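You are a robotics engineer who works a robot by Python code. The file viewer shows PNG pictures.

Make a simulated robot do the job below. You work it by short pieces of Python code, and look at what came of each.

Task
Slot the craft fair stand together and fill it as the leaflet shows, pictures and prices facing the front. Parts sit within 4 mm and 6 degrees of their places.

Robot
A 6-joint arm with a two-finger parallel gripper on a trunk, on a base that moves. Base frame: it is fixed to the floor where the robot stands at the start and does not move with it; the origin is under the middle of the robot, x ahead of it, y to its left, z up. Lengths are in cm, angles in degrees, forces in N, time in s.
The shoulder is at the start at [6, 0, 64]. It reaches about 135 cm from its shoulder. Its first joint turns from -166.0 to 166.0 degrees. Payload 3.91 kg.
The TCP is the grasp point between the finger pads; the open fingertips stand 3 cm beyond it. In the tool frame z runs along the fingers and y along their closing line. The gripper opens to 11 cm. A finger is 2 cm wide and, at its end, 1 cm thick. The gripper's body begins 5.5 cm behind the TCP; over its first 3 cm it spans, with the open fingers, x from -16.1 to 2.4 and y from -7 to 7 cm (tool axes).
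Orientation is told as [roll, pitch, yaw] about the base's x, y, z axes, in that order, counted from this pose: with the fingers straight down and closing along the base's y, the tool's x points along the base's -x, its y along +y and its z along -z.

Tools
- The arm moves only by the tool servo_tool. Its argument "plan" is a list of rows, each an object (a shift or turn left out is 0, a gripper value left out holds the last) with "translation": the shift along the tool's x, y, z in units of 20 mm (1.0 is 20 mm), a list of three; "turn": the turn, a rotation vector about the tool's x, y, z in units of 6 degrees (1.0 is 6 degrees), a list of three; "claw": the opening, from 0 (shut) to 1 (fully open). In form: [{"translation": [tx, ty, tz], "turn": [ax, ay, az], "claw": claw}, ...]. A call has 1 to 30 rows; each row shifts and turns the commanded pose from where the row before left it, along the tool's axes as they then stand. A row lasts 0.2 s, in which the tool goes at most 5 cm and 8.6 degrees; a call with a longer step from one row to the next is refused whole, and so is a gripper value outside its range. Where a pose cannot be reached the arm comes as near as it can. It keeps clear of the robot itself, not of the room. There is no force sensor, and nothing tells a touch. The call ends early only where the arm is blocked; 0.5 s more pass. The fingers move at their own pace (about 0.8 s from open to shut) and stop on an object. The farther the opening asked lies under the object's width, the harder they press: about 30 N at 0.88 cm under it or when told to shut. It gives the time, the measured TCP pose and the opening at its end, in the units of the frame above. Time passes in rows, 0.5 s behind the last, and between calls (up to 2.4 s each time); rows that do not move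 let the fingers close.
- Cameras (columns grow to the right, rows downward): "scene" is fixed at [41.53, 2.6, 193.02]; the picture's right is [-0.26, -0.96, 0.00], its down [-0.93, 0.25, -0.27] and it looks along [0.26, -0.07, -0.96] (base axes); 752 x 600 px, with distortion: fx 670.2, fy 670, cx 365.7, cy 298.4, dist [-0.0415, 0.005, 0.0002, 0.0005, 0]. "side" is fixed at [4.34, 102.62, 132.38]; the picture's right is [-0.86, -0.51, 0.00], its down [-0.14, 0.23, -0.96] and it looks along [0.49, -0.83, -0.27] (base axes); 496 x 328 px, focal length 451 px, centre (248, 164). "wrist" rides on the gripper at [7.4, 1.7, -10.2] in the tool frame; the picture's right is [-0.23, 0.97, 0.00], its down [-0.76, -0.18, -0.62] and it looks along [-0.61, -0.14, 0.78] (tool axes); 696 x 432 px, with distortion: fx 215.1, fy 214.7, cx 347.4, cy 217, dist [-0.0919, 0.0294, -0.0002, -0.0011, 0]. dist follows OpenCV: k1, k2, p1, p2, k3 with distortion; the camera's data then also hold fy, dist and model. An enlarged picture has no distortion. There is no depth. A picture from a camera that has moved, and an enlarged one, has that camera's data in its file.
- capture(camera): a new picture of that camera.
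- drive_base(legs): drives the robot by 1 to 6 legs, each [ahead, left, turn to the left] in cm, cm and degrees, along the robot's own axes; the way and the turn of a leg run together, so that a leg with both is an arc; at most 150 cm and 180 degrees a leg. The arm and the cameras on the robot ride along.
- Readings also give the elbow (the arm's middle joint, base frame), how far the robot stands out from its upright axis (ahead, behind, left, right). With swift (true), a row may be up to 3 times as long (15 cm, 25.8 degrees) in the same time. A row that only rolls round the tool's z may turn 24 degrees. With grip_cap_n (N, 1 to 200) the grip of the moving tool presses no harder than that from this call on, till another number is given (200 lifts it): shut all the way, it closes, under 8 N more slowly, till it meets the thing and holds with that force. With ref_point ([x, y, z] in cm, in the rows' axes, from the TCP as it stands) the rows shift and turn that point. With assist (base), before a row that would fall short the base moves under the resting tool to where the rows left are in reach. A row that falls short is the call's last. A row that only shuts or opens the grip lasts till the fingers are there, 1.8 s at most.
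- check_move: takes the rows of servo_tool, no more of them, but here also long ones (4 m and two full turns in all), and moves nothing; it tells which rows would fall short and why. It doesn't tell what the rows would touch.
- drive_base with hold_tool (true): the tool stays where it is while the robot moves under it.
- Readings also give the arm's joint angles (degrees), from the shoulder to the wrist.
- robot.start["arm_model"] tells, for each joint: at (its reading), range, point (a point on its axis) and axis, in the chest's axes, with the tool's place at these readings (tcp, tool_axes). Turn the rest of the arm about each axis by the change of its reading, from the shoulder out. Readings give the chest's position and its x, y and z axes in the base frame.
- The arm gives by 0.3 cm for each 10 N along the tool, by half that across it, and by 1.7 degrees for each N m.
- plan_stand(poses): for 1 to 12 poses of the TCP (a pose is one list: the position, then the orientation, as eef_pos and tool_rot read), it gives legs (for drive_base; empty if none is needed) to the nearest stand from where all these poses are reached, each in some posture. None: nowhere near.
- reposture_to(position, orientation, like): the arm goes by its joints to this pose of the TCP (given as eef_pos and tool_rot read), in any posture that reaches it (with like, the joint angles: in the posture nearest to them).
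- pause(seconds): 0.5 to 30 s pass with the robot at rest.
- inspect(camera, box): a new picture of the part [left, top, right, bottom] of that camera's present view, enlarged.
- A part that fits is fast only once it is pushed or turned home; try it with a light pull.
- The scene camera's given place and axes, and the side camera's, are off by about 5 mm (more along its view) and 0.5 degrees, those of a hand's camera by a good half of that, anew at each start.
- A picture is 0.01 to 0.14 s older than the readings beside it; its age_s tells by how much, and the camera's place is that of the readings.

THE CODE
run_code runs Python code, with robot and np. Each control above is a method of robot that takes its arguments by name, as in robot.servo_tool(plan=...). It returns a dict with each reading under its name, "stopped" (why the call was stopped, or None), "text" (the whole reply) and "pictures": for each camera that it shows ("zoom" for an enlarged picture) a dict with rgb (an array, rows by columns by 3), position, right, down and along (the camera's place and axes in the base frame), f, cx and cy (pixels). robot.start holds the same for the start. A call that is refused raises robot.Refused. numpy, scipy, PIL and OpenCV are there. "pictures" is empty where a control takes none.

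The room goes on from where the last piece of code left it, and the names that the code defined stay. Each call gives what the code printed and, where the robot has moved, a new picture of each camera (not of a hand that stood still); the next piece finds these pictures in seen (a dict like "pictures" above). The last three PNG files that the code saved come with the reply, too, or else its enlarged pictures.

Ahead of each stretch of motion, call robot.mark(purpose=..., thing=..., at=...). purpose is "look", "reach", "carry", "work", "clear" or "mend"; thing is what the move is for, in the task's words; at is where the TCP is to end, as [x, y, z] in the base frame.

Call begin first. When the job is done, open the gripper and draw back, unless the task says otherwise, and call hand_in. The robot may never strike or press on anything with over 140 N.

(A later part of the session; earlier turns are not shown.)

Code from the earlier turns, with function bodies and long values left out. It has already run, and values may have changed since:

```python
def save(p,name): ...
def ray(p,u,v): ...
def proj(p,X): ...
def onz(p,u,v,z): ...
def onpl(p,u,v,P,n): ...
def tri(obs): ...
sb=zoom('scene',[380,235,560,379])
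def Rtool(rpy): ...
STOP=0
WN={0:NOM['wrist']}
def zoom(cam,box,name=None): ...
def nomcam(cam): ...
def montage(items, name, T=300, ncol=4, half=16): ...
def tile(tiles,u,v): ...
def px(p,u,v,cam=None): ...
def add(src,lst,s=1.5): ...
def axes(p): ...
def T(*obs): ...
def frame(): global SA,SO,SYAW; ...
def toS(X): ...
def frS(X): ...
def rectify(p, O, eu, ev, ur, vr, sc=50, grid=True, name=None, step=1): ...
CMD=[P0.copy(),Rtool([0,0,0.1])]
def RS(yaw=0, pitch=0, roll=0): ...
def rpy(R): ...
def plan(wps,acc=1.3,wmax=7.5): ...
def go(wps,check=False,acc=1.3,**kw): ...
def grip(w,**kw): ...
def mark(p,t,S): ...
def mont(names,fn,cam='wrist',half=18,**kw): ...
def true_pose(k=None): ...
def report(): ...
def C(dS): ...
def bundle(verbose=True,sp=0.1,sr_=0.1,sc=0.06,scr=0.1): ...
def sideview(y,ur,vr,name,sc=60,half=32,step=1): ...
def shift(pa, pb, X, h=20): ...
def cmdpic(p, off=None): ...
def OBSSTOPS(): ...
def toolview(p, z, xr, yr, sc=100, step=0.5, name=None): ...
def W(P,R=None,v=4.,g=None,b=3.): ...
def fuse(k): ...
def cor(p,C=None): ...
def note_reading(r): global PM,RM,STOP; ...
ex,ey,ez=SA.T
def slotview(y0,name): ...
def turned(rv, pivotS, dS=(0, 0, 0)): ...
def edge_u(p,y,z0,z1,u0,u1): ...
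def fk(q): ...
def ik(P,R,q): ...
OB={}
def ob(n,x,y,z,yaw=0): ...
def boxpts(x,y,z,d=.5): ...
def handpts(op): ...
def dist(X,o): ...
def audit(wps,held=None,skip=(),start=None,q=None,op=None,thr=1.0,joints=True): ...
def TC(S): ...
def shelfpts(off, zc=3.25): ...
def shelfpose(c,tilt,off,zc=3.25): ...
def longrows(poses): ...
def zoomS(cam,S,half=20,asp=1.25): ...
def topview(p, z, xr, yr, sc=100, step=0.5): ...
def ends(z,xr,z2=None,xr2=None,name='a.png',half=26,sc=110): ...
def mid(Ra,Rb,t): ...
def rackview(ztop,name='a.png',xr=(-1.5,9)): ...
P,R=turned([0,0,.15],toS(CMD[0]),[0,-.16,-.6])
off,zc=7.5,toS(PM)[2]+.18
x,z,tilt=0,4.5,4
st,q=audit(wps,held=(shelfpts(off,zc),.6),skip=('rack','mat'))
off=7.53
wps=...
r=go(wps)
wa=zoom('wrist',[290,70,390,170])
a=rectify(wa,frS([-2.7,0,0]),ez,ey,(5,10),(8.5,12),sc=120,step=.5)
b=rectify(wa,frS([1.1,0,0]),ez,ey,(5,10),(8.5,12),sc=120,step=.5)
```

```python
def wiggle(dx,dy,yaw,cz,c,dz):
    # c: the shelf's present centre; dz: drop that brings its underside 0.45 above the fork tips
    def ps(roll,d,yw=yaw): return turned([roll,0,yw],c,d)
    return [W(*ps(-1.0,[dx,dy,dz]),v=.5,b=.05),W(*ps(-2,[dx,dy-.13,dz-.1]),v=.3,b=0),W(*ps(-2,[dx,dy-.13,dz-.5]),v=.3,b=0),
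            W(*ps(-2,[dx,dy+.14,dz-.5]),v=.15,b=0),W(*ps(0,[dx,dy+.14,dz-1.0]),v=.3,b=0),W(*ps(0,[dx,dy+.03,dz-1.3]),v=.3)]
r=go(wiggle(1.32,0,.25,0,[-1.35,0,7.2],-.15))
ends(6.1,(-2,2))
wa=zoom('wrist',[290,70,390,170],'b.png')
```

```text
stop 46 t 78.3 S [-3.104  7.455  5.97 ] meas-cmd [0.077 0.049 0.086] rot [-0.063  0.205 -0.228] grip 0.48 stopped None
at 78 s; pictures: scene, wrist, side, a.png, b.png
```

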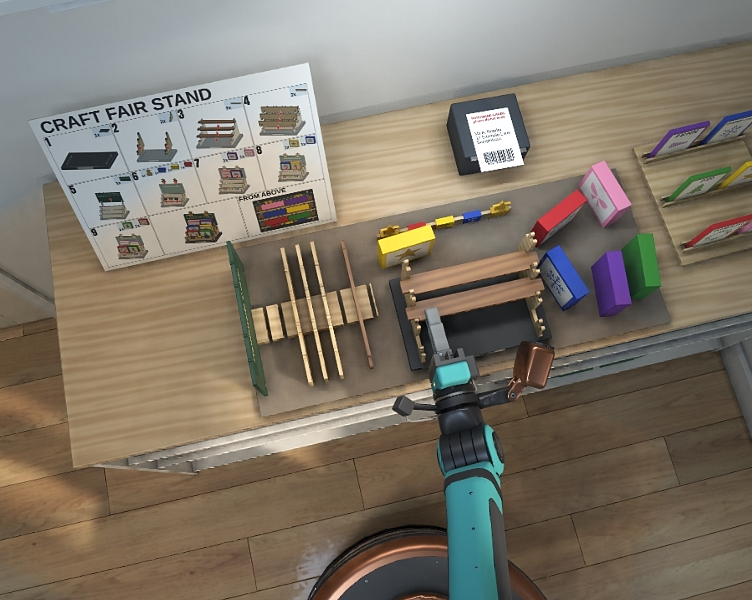

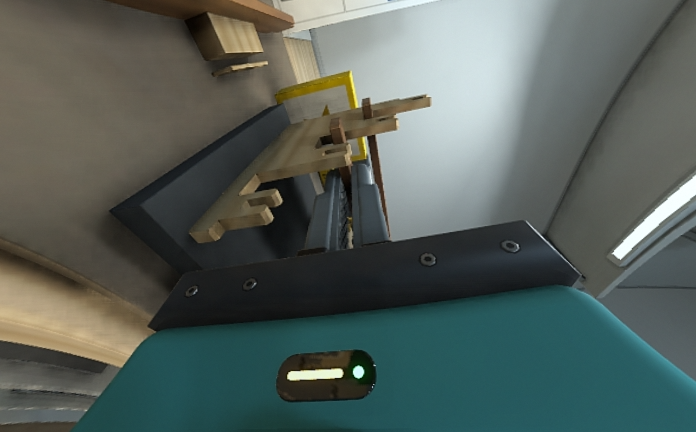

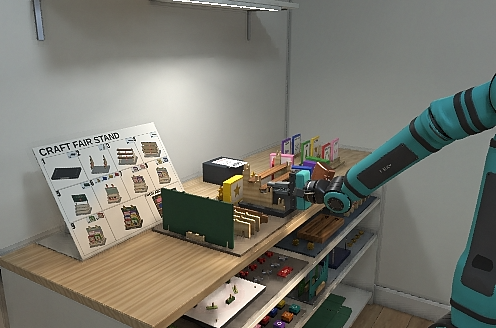

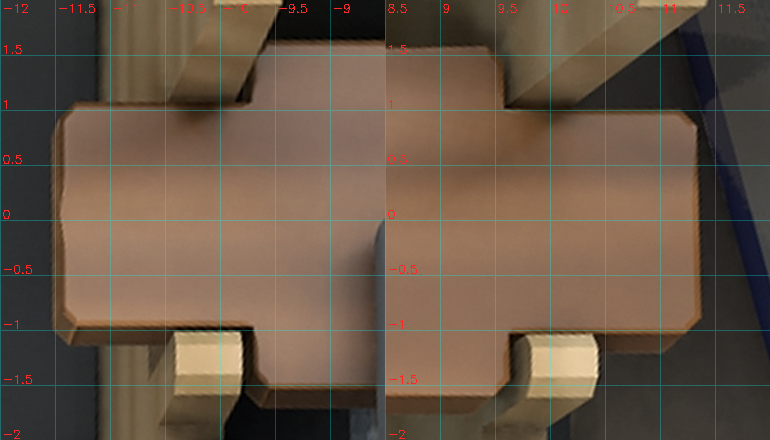

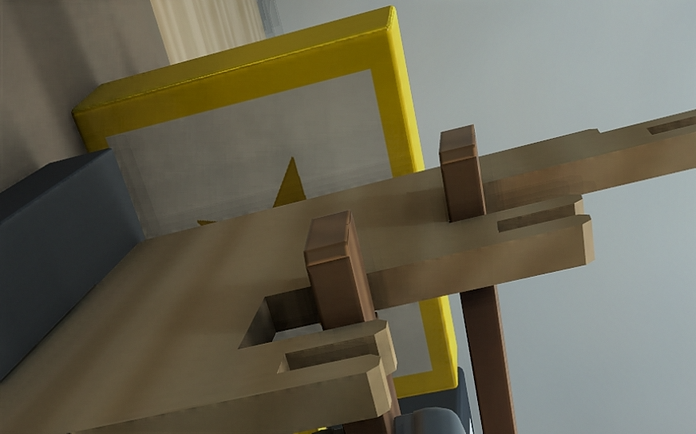

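```python
r=go([W(C([0,0,-1.25]),v=.5)])
mark('clear','shelf',[-7,7.5,5])
r=grip(1.4)
ends(4.8,(-2,2),name='b.png')
ob('sh1',(-1.6,1.6),(-9.65,9.65),(4.2,4.8));ob('sh1t',(-1,1),(-11.4,11.4),(4.2,4.8))
Rh=CMD[1].copy()
mark('reach','shelf',[5.1,18.55,3])
wps=[W(C([-2.8,0,0.2]),v=1.5,b=1),W(TC([-6,8,11]),mid(Rh,RS(),.2),b=3),W(TC([1,18,14.5]),mid(Rh,RS(),.85),b=3),W(TC([5.1,18.4,9.5]),RS(),b=1.5),W(TC([5.1,18.4,5.8]),v=2)]
audit(wps)
audit([W(TC([5.1,18.55,3]))],start=(TC([5.1,18.55,5.6]),RS()),joints=False)
```

```text
stop 47 t 79.4 S [-3.142  7.523  4.866] meas-cmd [0.039 0.117 0.232] rot [-0.014 -0.014 -0.308] grip 0.48 stopped None
stop 48 t 80.0 S [-3.181  7.453  4.719] meas-cmd [-0.     0.047  0.085] rot [-0.048 -0.079 -0.276] grip 1.39 stopped None
22 rows; near: [(('f-', 'sh1'), (0.16, 1.3)), (('f-', 'sh1t'), (0.23, 0.0)), (('f+', 'sh1'), (0.51, 0.0)), (('f+', 'sh1t'), (0.51, 0.0)), (('f-', 'forkL1a'), (0.84, 4.3)), (('f+', 'forkL1a'), (0.96, 3.3)), (('body', 'base'), (0.97, 0.0))]
  q end [  4.   7.   0. 102.   0.  71.  -2.] min [  4. -15.   0. 100.   0.  35. -69.] max [ 26.   7.   0. 144. 151.  74.   2.] maxstep [ 2.  3.  0.  3. 16.  4. 10.]
3 rows; near: [(('f+', 's1'), (0.35, 3.0)), (('f+', 'rack'), (0.35, 3.0)), (('f-', 'rack'), (0.35, 3.0)), (('f-', 's1'), (0.45, 3.0))]
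at 80 s; pictures: scene, wrist, side, b.png
```

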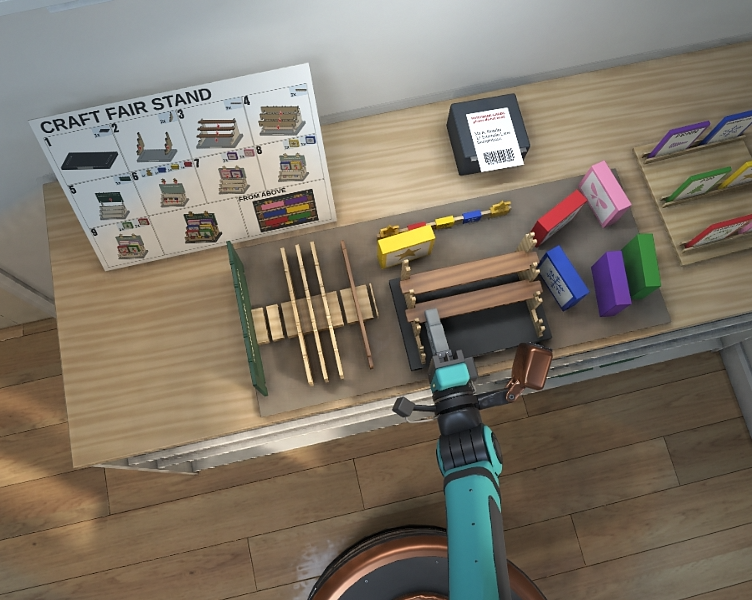

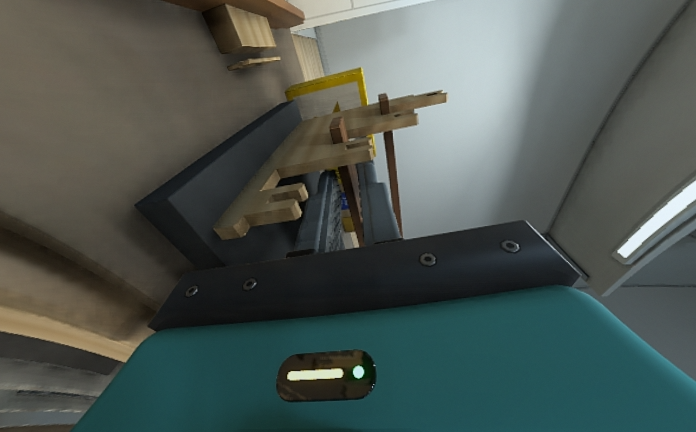

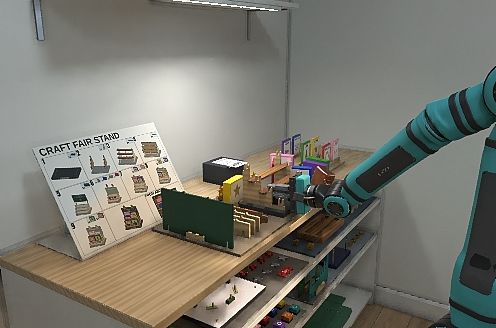

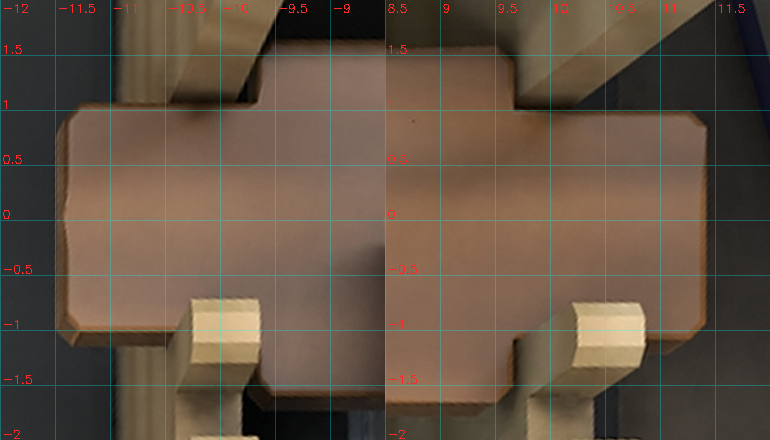

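```python
wps[0]=W(C([-2.9,0,0.0]),v=1.5,b=1);wps[1]=W(TC([-6.2,7.6,11]),mid(Rh,RS(),.2),b=3)
audit(wps,joints=False)
r=go(wps)
rackview(1.42)
```

```text
22 rows; near: [(('f-', 'sh1'), (0.19, 0.0)), (('f-', 'sh1t'), (0.23, 0.0)), (('f+', 'sh1'), (0.51, 0.0)), (('f+', 'sh1t'), (0.51, 0.0)), (('body', 'base'), (0.97, 0.0))]
stop 49 t 84.9 S [ 5.334 18.622  5.728] meas-cmd [0.294 0.262 0.118] rot [-0.123  0.166 -0.329] grip 1.39 stopped None
at 85 s; pictures: scene, wrist, side, a.png
```

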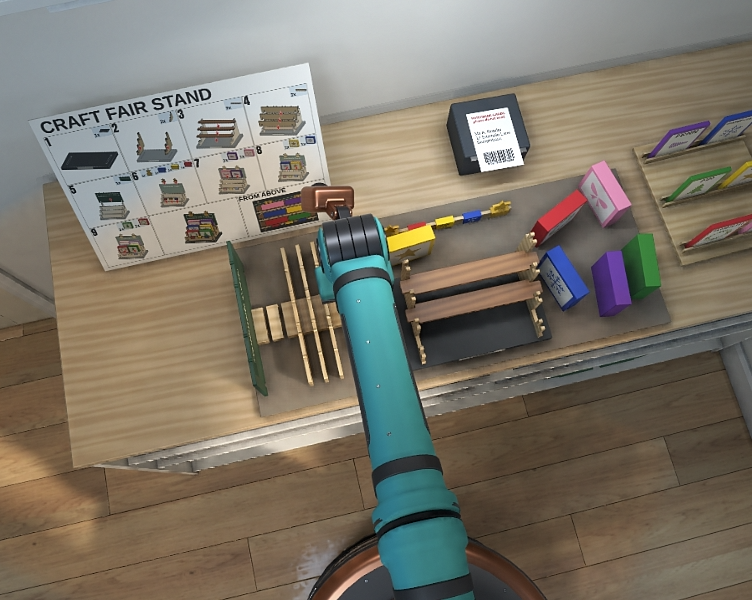

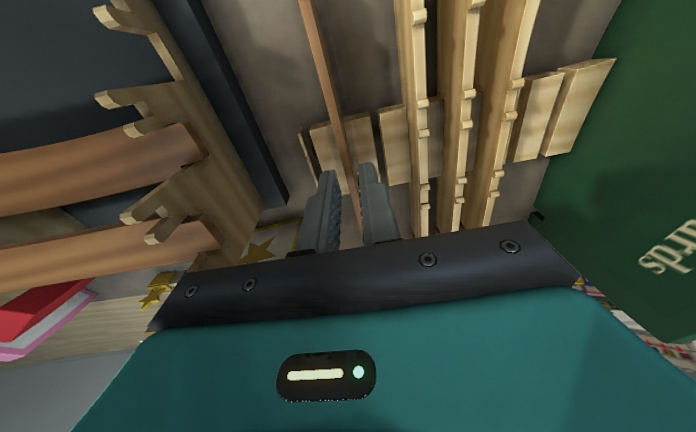

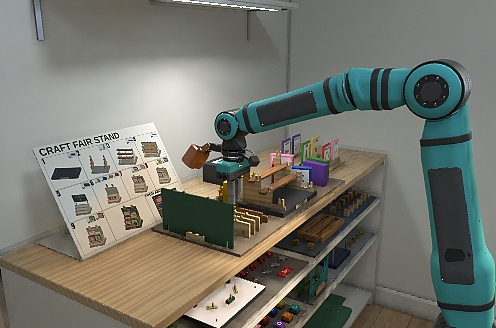

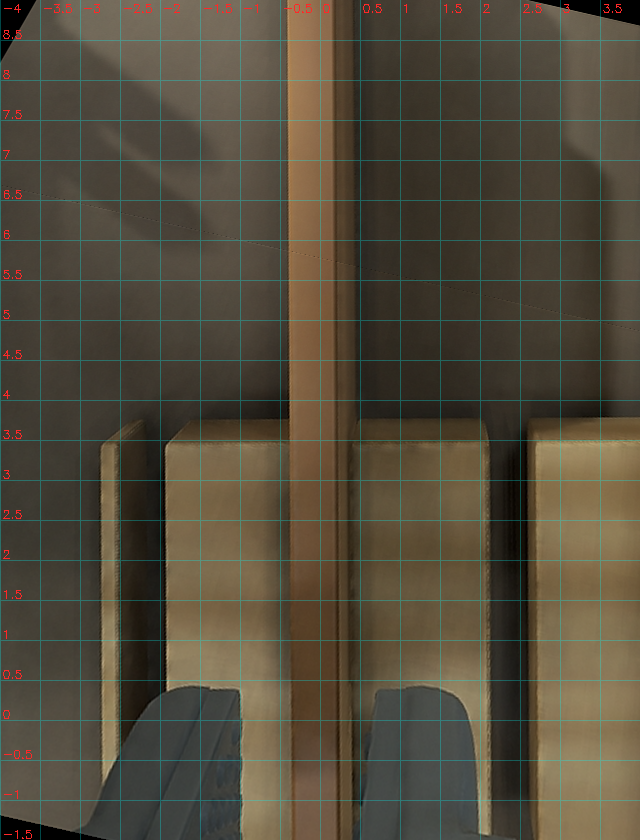

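```python
P,R=turned([0,0,.25],toS(CMD[0]),[-.15,-.07,-.7])
r=go([W(P,R,v=1,b=0),W(P-2.0*ez,R,v=1.2)])
r=grip(0)
assert .45<r['grip_width']<.65
off,zc=5.1-toS(PM)[0],toS(PM)[2]+.18;print(off,zc)
x,z,tilt=-4,1.5,10
mark('carry','shelf',[-7.2,0,2.2])
del OB['s1']
wps=[W(C([0,0,3]),v=1.5,b=0),W(C([0,0,14.5]),b=5),W(*shelfpose([x-2.5,0,z+12],tilt,off,zc),b=4),W(*shelfpose([x-1.2,-.1,z+2.9],tilt,off,zc),v=2.5)]
st,q=audit(wps,held=(shelfpts(off,zc),.6),skip=('rack','mat'))
audit([W(*shelfpose([x,0,z+2.9],tilt,off,zc),v=.5,b=0),W(*shelfpose([x,0,z+.17],tilt,off,zc),v=.5)],start=st,q=q,op=1.1)
```

```text
stop 50 t 85.9 S [ 5.068 18.479  3.009] meas-cmd [0.178 0.189 0.099] rot [-0.032  0.205 -0.147] grip 1.39 stopped None
stop 51 t 86.5 S [ 5.031 18.574  2.975] meas-cmd [0.141 0.284 0.065] rot [-0.206 -0.01  -0.026] grip 0.48 stopped None
0.06911837193985981 3.1554233609887707
26 rows; near: [(('held', 'forkR1a'), (0.67, 26.0)), (('held', 'forkL0b'), (0.68, 26.0)), (('held', 'forkR0b'), (0.68, 26.0)), (('held', 'forkL1a'), (0.7, 26.0)), (('held', 'table'), (0.74, 0.0)), (('held', 'forkL0a'), (0.88, 26.0)), (('held', 'forkR0a'), (0.88, 26.0)), (('held', 'forkL3a'), (0.91, 11.3))]
  q end [ 35. -11.   0. 142. 127.  42. -52.] min [  4. -18.   0.  95.   0.  36. -52.] max [ 35.   8.   0. 142. 127.  80.   2.] maxstep [ 2.  2.  0.  3. 11.  4.  6.]
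8 rows; near: [(('f-', 'base'), (0.15, 8.0))]
  q end [ 34.  -8.   0. 143. 132.  44. -57.] min [ 34. -11.   0. 141. 127.  42. -57.] max [ 35.  -8.   0. 143. 132.  44. -52.] maxstep [0. 0. 0. 0. 1. 0. 1.]
at 86 s; pictures: scene, wrist, side
```

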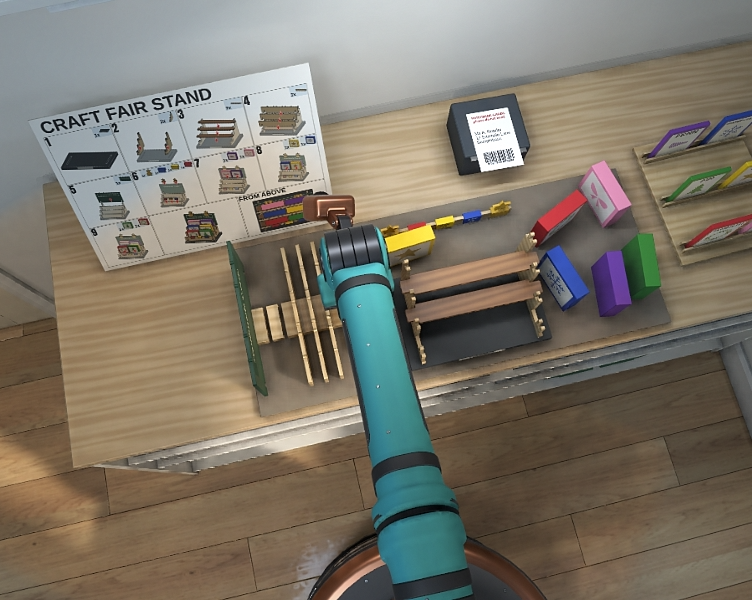

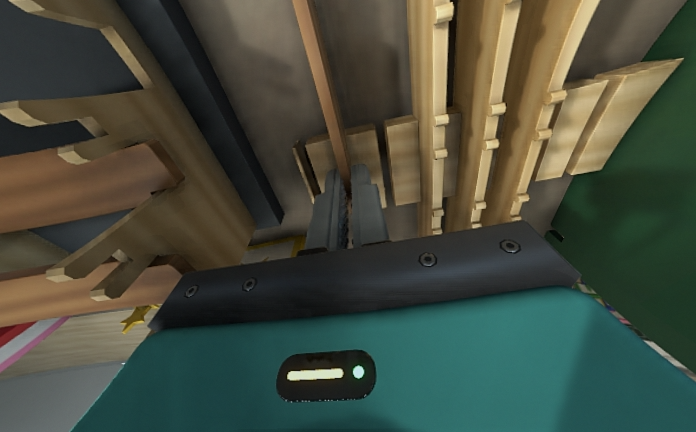

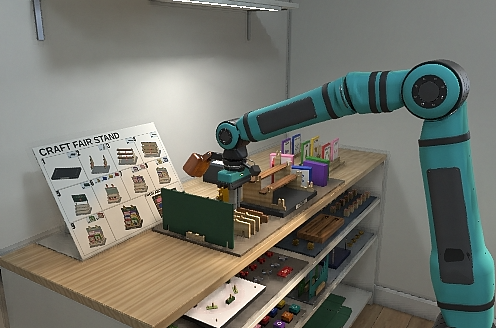

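```python
tilt=12
wps=[W(C([0,0,3]),v=1.5,b=0),W(C([0,0,15.7]),b=5),W(*shelfpose([x-2.5,0,z+13],tilt,off,zc),b=4),W(*shelfpose([x-1.2,-.1,z+3.0],tilt,off,zc),v=2.5)]
st,q=audit(wps,held=(shelfpts(off,zc),.6),skip=('rack','mat'),joints=False)
r=go(wps);print(r['joint angles'])
ends(4.7,(-7.5,-3),6.35,(-3.2,-.7))
pc=sideview(10.3,(-1,12),(-1,9),'b.png',half=24,sc=80)
```

```text
26 rows; near: [(('held', 'forkR1a'), (0.67, 26.0)), (('held', 'forkL1a'), (0.7, 26.0)), (('held', 'table'), (0.74, 0.0)), (('held', 'forkL0b'), (0.76, 26.0)), (('held', 'forkR0b'), (0.76, 26.0))]
stop 52 t 92.1 S [-8.352  0.1    5.104] meas-cmd [-0.006  0.171  0.138] rot [-0.079  0.225 -0.195] grip 0.48 stopped None
[34.2, -12.5, 0.0, 141.2, 124.4, 38.9, -48.9]
at 92 s; pictures: scene, wrist, side, a.png, b.png
```

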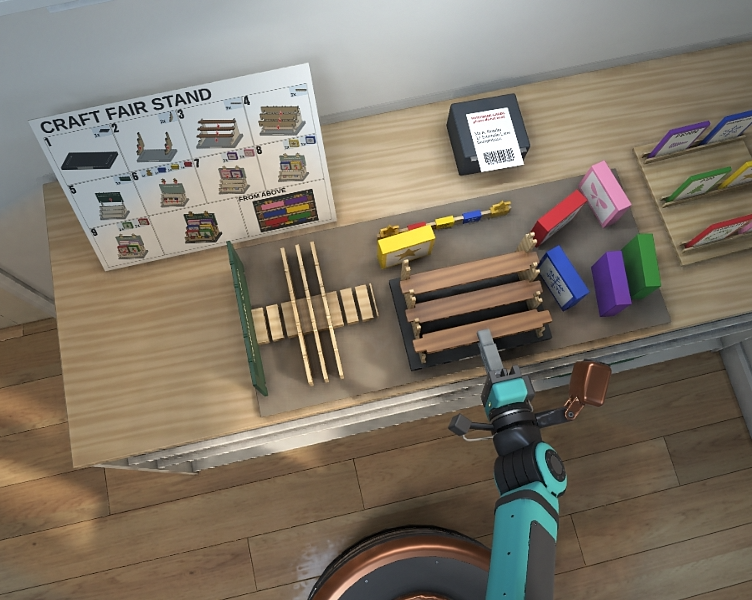

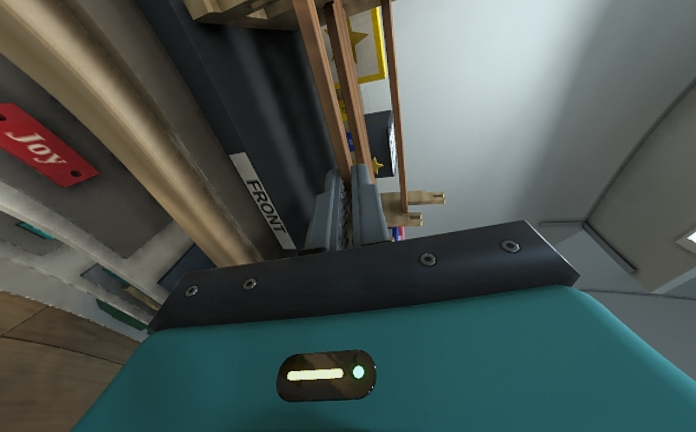

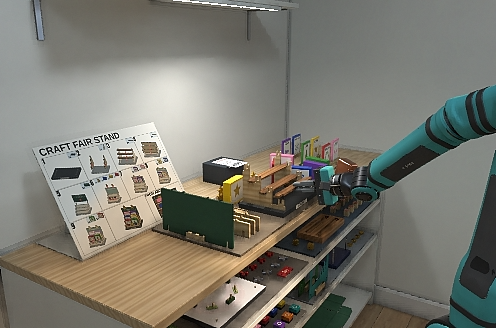

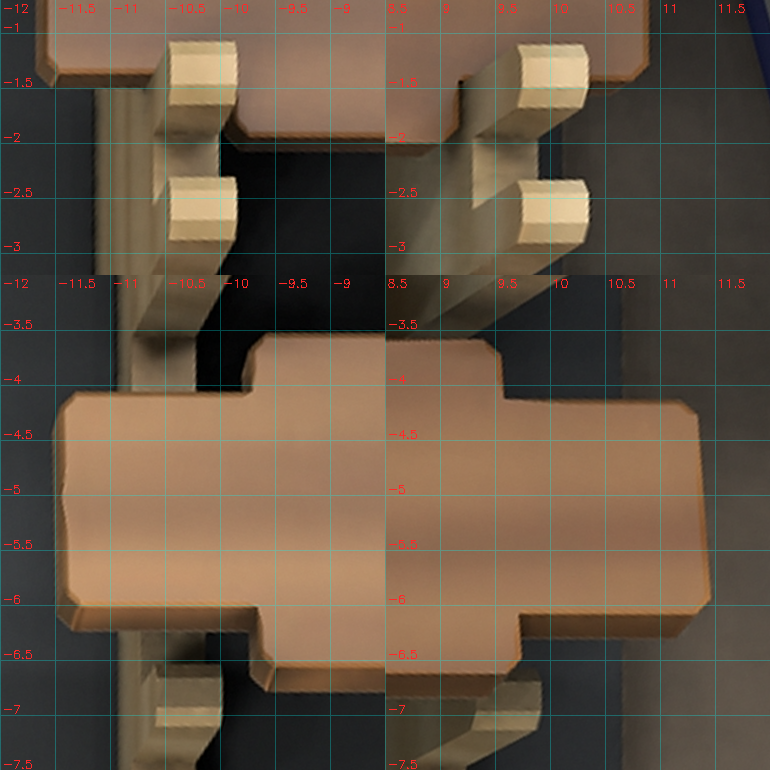

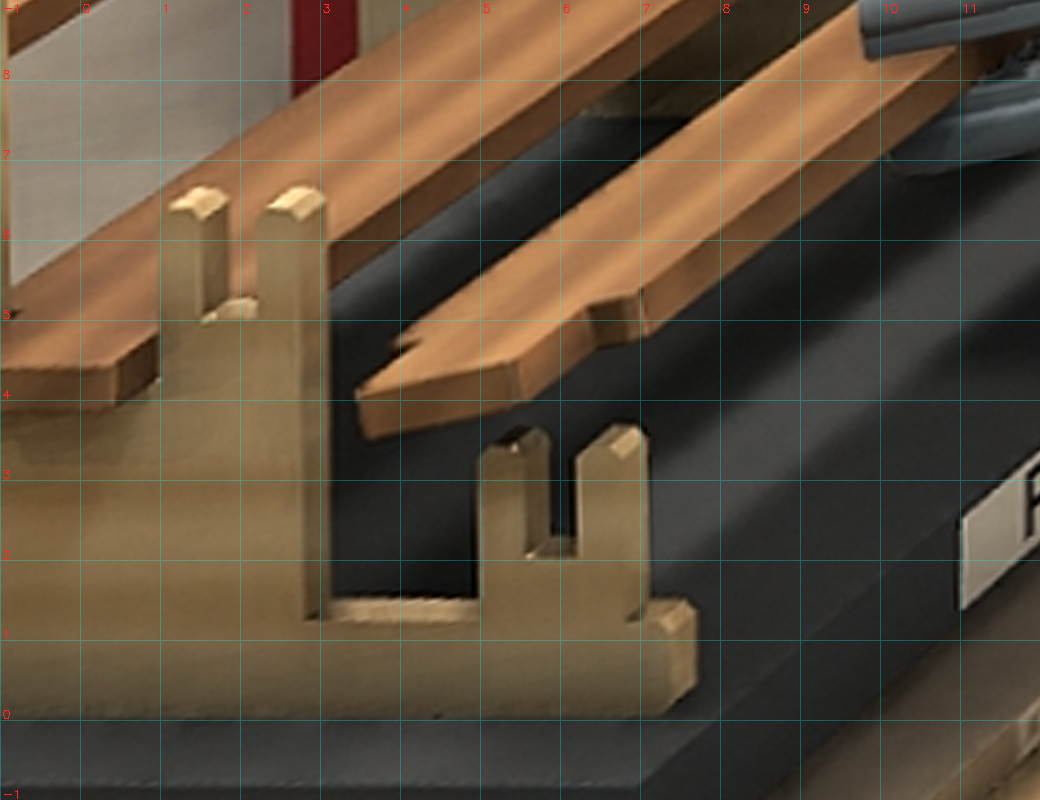

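```python
r=go(wiggle(1.12,.04,.15,0,[-5.13,0,4.44],-.55))
ends(2.9,(-6,-2))
pc=sideview(10.3,(-1,12),(-1,9),'b.png',half=24,sc=80)
sc1=zoom('scene',[380,235,560,379])
for X in([-8,12.2,0],[8,12.2,0],[-8,-12.2,0]): print(shift(sb,sc1,frS(X),h=14))
```

```text
stop 53 t 95.1 S [-7.21   0.057  3.268] meas-cmd [0.016 0.066 0.152] rot [ 0.018 -0.019 -0.104] grip 0.48 stopped None
(array([ 0.031, -0.027], dtype=float32), 0.742)
(array([ 0.017, -0.006], dtype=float32), 0.972)
(array([-0.038, -0.03 ], dtype=float32), 0.976)
at 95 s; pictures: scene, wrist, side, a.png, b.png
```

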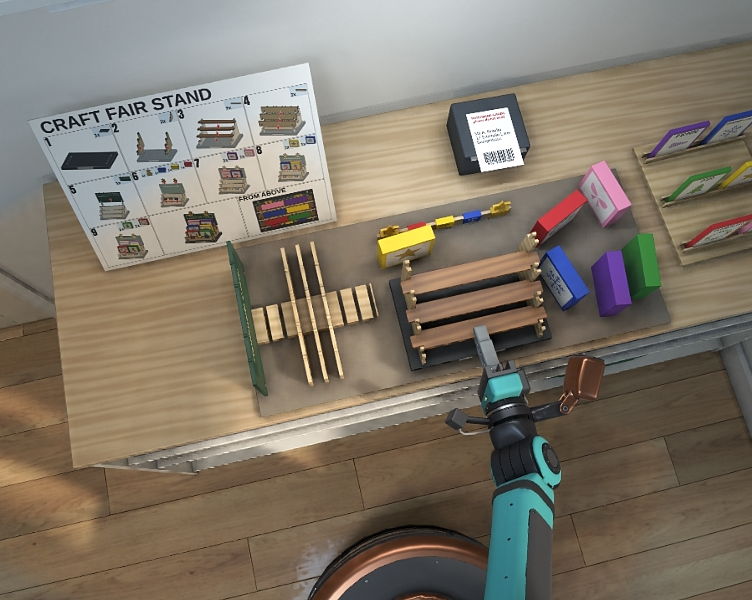

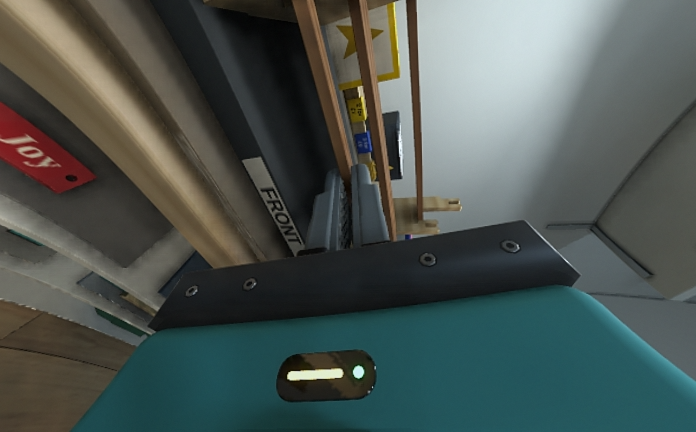

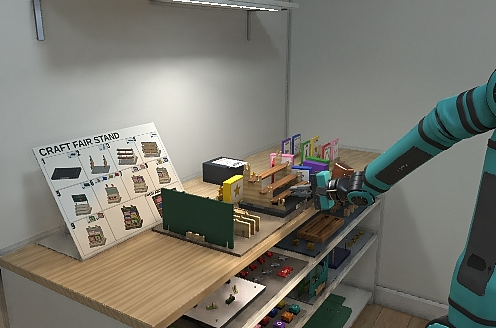

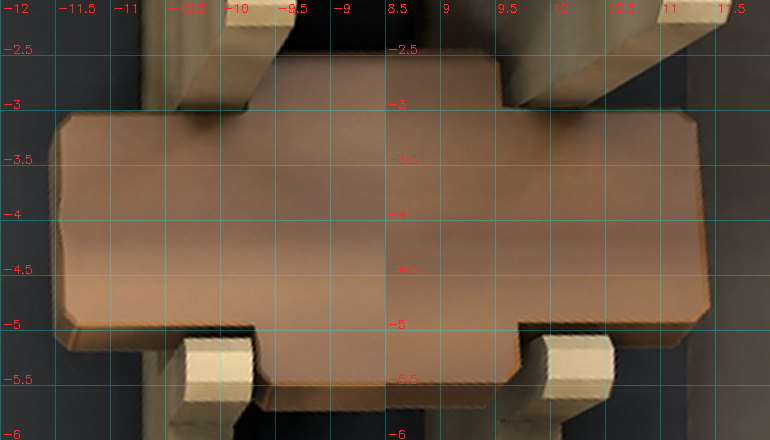

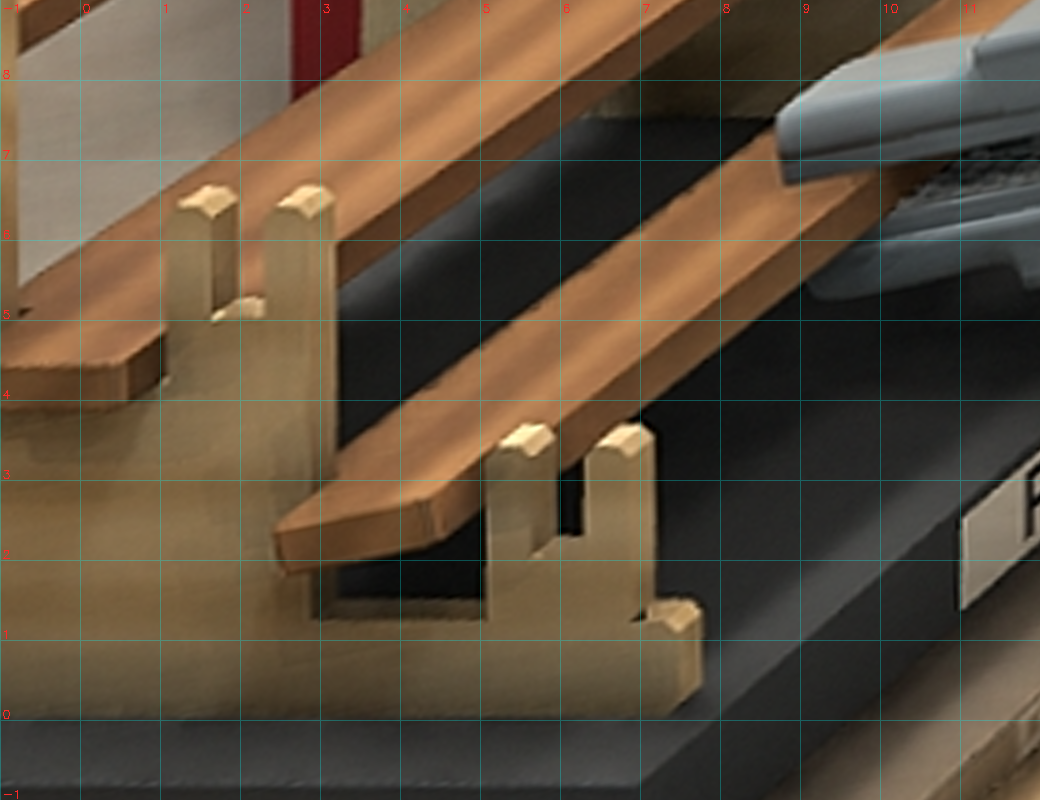

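```python
r=go([W(C([0,-.02,-.88]),v=.4)])
mark('clear','shelf',[-10,0,2.4])
r=grip(1.05)
ob('sh0',(-5.6,-2.4),(-9.65,9.65),(1.2,1.8));ob('sh0t',(-5,-3),(-11.4,11.4),(1.2,1.8))
Rh=CMD[1].copy()
mark('reach','rail',[5.1,23.7,3.4])
wps=[W(C([-2.6,0,0.02]),v=.8,b=.7),W(TC([-10,2,9]),mid(Rh,RS(),.1),b=3,g=1.4),W(TC([-1,20,14.5]),mid(Rh,RS(),.8),b=4),W(TC([4.95,23.55,10]),RS(),b=1.5),W(TC([4.95,23.55,6.6]),v=2)]
audit(wps)
```

```text
stop 54 t 95.9 S [-7.146  0.158  2.427] meas-cmd [0.08  0.187 0.191] rot [-0.036 -0.196 -0.148] grip 0.48 stopped None
stop 55 t 96.9 S [-7.217 -0.008  2.184] meas-cmd [ 0.009  0.021 -0.052] rot [-0.054 -0.205 -0.183] grip 1.09 stopped None
23 rows; near: [(('f-', 'sh0'), (-0.25, 0.3)), (('f-', 'sh0t'), (-0.17, 0.0)), (('f-', 'base'), (0.29, 0.0)), (('f+', 'sh0'), (0.52, 0.7)), (('f+', 'sh0t'), (0.52, 0.7)), (('f+', 'r0'), (0.82, 23.0))]
  q end [ -1.   7.   0. 102.   0.  72.   3.] min [ -1. -17.   0. 100.   0.  37. -55.] max [ 36.   7.   0. 144. 129.  74.   6.] maxstep [ 3.  3.  0.  3. 13.  4. 10.]
at 97 s; pictures: scene, wrist, side
```

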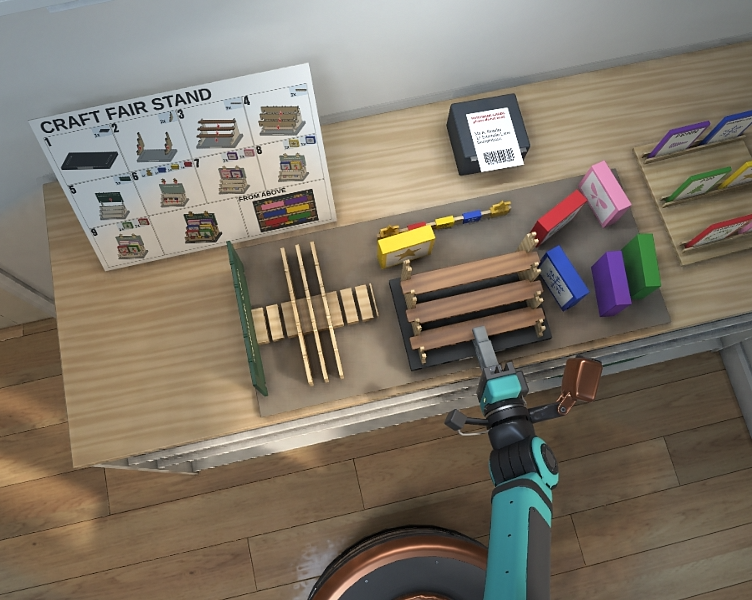

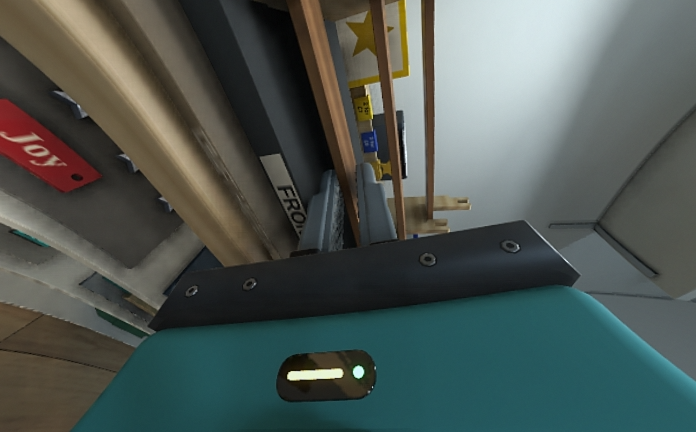

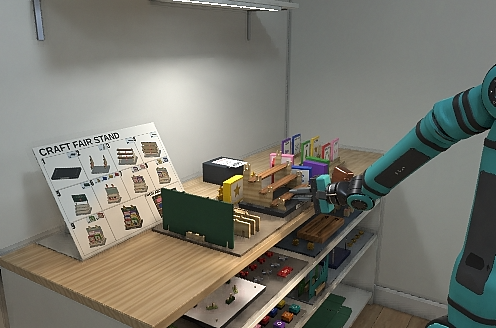

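```python
wps[1]['g']=None
r=go(wps)
rackview(2.42)
ends(1.8,(-6,-2),name='b.png')
```

```text
stop 56 t 101.9 S [ 5.021 23.618  6.468] meas-cmd [0.131 0.108 0.058] rot [-0.311 -0.031  0.005] grip 1.09 stopped None
at 102 s; pictures: scene, wrist, side, a.png, b.png
```

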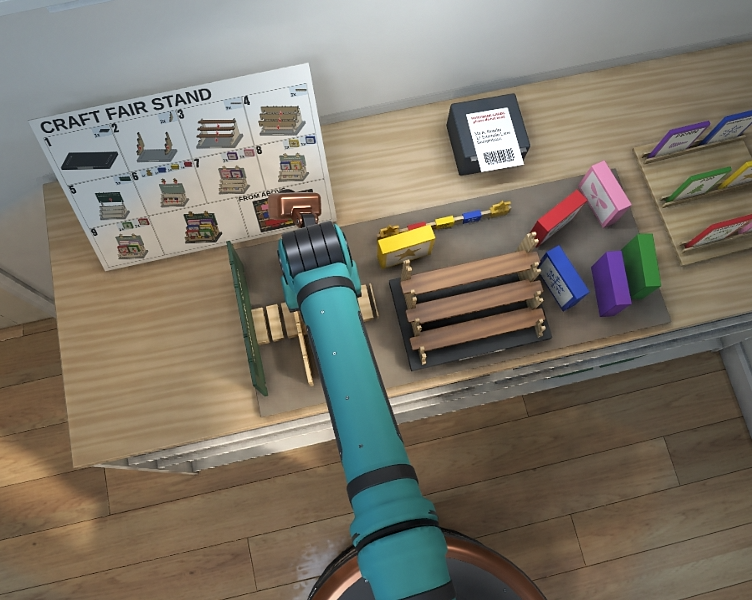

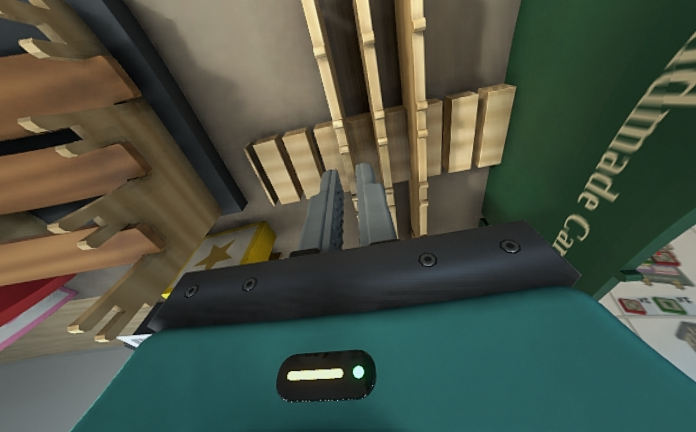

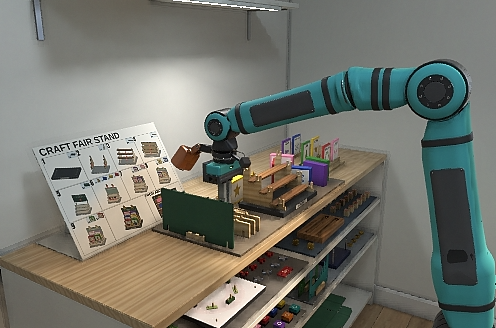

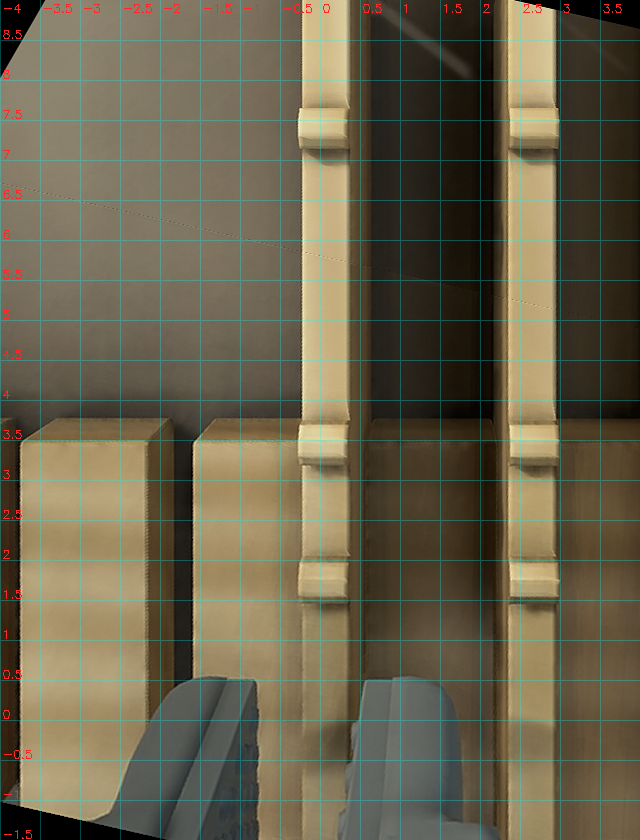

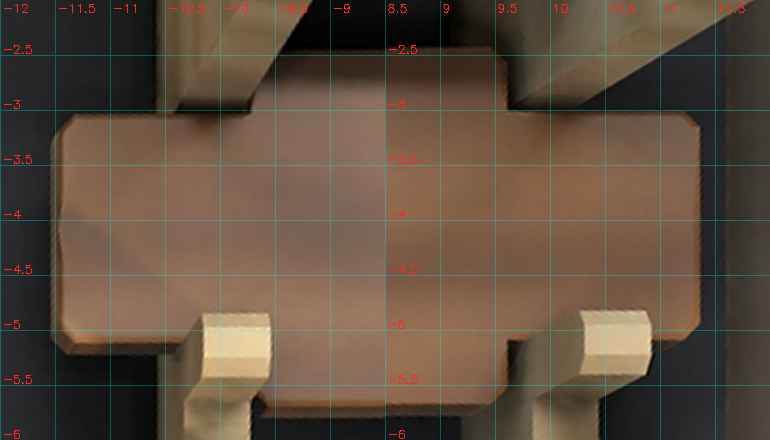

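```python
def forks(name='c.png',levels=(3,2,1,0)):
    rows=[]
    for i in levels:
        x=-6+4*i;z=3.35+3*i;o=[]
        for s in(1,-1):
            p=zoomS('scene',[x,s*10,z],20);o.append(topview(p,z,(x-1.1,x+1.1),(8.8,11.2) if s>0 else(-11.2,-8.8),sc=130))
        rows.append(np.hstack(o))
    save(np.vstack(rows),name)
forks()
P,R=turned([.15,0,0],toS(CMD[0]),[.08,.07,-.5])
r=go([W(P,R,v=1,b=0),W(P-2.55*ez,R,v=1.3)])
r=grip(0)
assert .45<r['grip_width']<.65
rackview(2.42,xr=(0,9))
def railpts(zb,h=4.55,off=0): return boxpts((-11.8,11.8),(-.3,.3),(zb-h,zb),.4)+[-off,0,0]
zb=toS(PM)[2]+1.78;print(zb)
del OB['r0']
i=2
wps=[W(C([0,0,2.5]),v=1.5,b=0),W(C([0,0,16]),b=5),W(TC([-6+4*i,0,14+zb]),RS(-90),b=3),W(TC([-6+4*i-.05,-.05,3.9+3*i+zb]),v=2)]
st,q=audit(wps,held=(railpts(zb),.6),skip=('rack','mat','table'))
```

```text
stop 57 t 103.0 S [ 5.037 23.762  3.421] meas-cmd [0.067 0.182 0.061] rot [ 0.091 -0.042 -0.084] grip 1.09 stopped None
stop 58 t 103.5 S [ 4.991 23.7    3.376] meas-cmd [0.021 0.12  0.016] rot [-0.189 -0.053 -0.019] grip 0.51 stopped None
5.155698637838781
21 rows; near: [(('held', 'forkL2a'), (0.5, 21.0)), (('held', 'forkR2a'), (0.5, 21.0)), (('held', 'forkL2b'), (0.51, 21.0)), (('held', 'forkR2b'), (0.51, 21.0)), (('f+', 'r1'), (0.95, 0.0))]
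  q end [20.  6.  0. 94.  0. 80. 72.] min [-1.  4.  0. 90.  0. 69.  3.] max [ 20.   8.   0. 104.   0.  85.  72.] maxstep [2. 1. 0. 4. 0. 4. 6.]
at 104 s; pictures: scene, wrist, side, c.png, a.png
```

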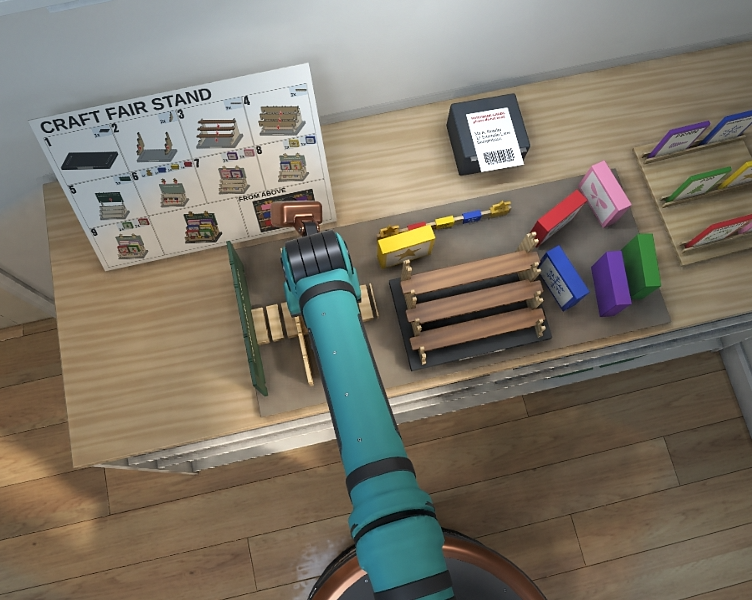

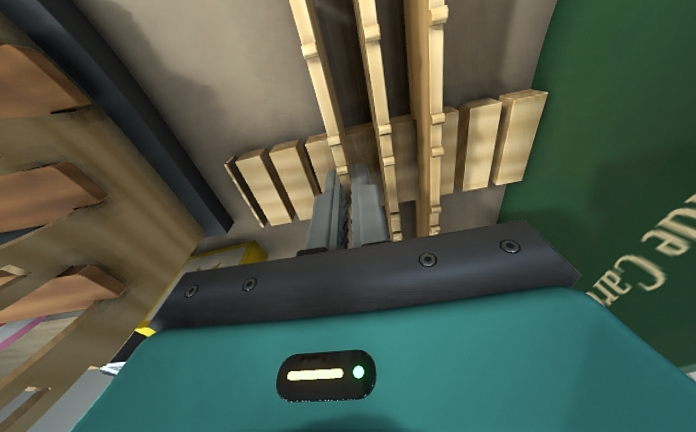

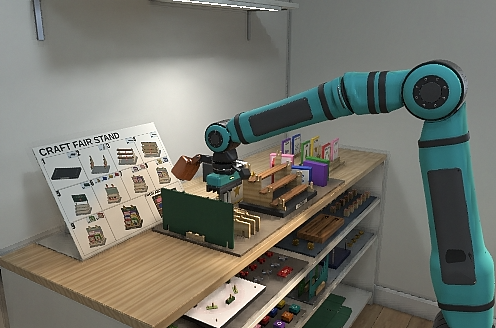

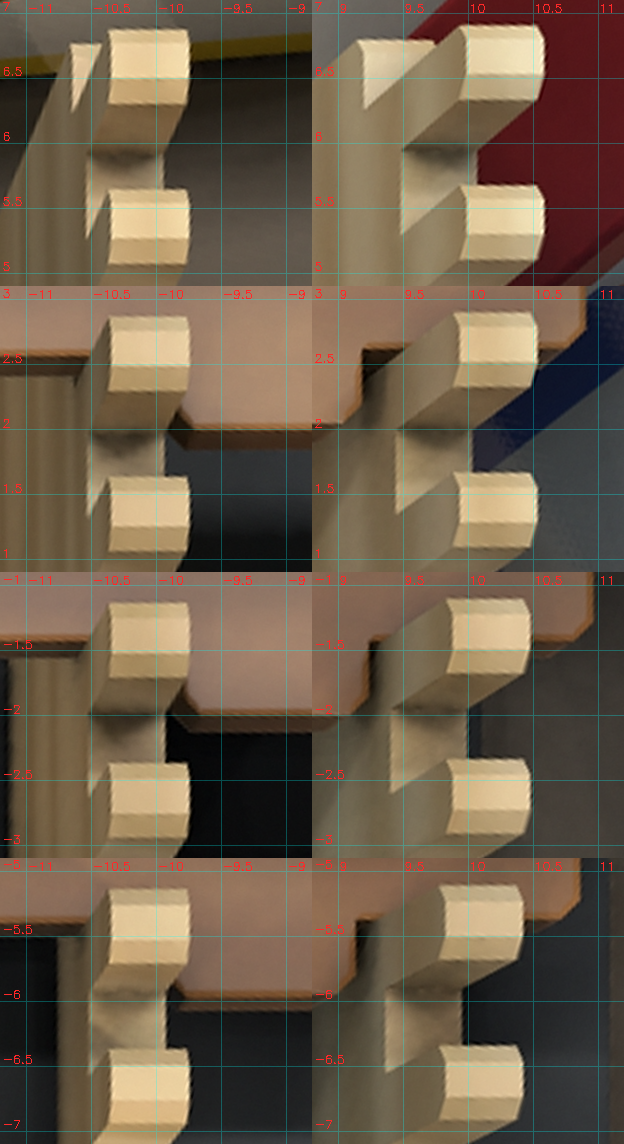

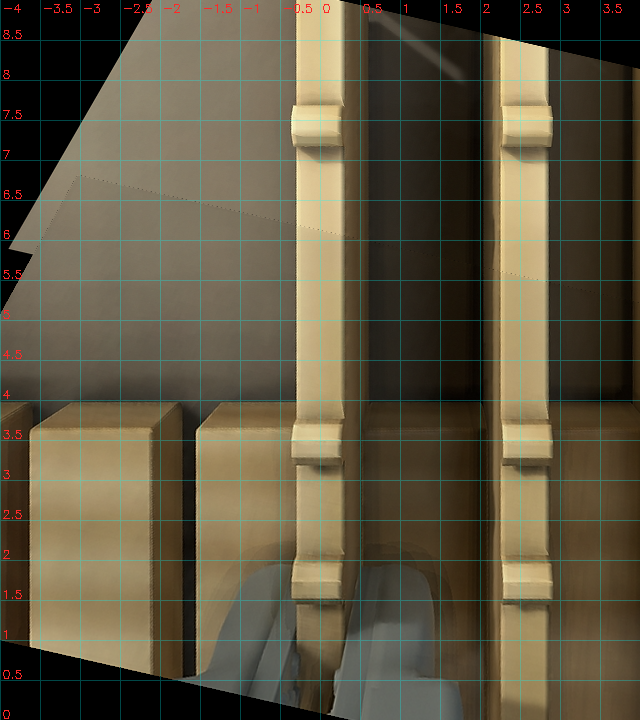

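```python
i=0
mark('carry','rail',[-6,0,.2+zb])
wps=[W(C([0,0,2.5]),v=1.5,b=0),W(C([0,0,16]),b=5),W(TC([-6+4*i,0,11+zb]),RS(-90),b=3),W(TC([-6+4*i-.05,0.05,3.9+3*i+zb]),v=2.5)]
st,q=audit(wps,held=(railpts(zb),.6),skip=('rack','mat','table'),joints=False)
r=go(wps)
def wristtop(z,xr,yr,name=None,sc=70):
    c=cor(dict(WN[STOP],cam='wrist',stop=STOP));uv=proj(c,[frS([x,y,z]) for x in xr for y in yr]);lo=np.maximum(uv.min(0)-4,0);hi=np.minimum(uv.max(0)+4,(696,432))
    p=zoom('wrist',[*lo,*hi]);a=topview(p,z,xr,yr,sc)
    if name: save(a,name)
    return a
def railcheck(i,zbot):
    x=-6+4*i
    a=wristtop(zbot+4.2,(x-1.5,x+1.5),(0,9),sc=110);b=wristtop(1.8+3*i,(x-2.5,x+1.8),(0,9),sc=110)
    save(np.vstack([a,b]),'a.png')
    p=zoomS('scene',[x,10,zbot+2],24);a=topview(p,zbot+4.2,(x-1.5,x+1.5),(7,12.5),sc=110);b=topview(p,3.35+3*i,(x-1.5,x+1.5),(7,12.5),sc=110)
    save(np.vstack([a,b]),'b.png')
    p=zoomS('side',[x,10,zbot+1],14,1.5);rectify(p,frS([x-.3,0,0]),-ey,ez,(-13,-6),(3*i-.5,3*i+8.5),sc=90,step=.5,name='c.png')
railcheck(i,toS(PM)[2]-zb)
```

```text
22 rows; near: [(('held', 'forkL0a'), (0.5, 22.0)), (('held', 'forkR0a'), (0.5, 22.0)), (('held', 'forkL0b'), (0.51, 22.0)), (('held', 'forkR0b'), (0.51, 22.0)), (('held', 'forkL3a'), (0.55, 11.0)), (('held', 'forkL3b'), (0.64, 10.7)), (('f+', 'r1'), (0.95, 0.0))]
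stop 59 t 108.4 S [-6.236  0.207  8.895] meas-cmd [-0.126  0.197  0.029] rot [-0.021  0.137 -0.166] grip 0.51 stopped None
at 108 s; pictures: scene, wrist, side, a.png, b.png, c.png
```

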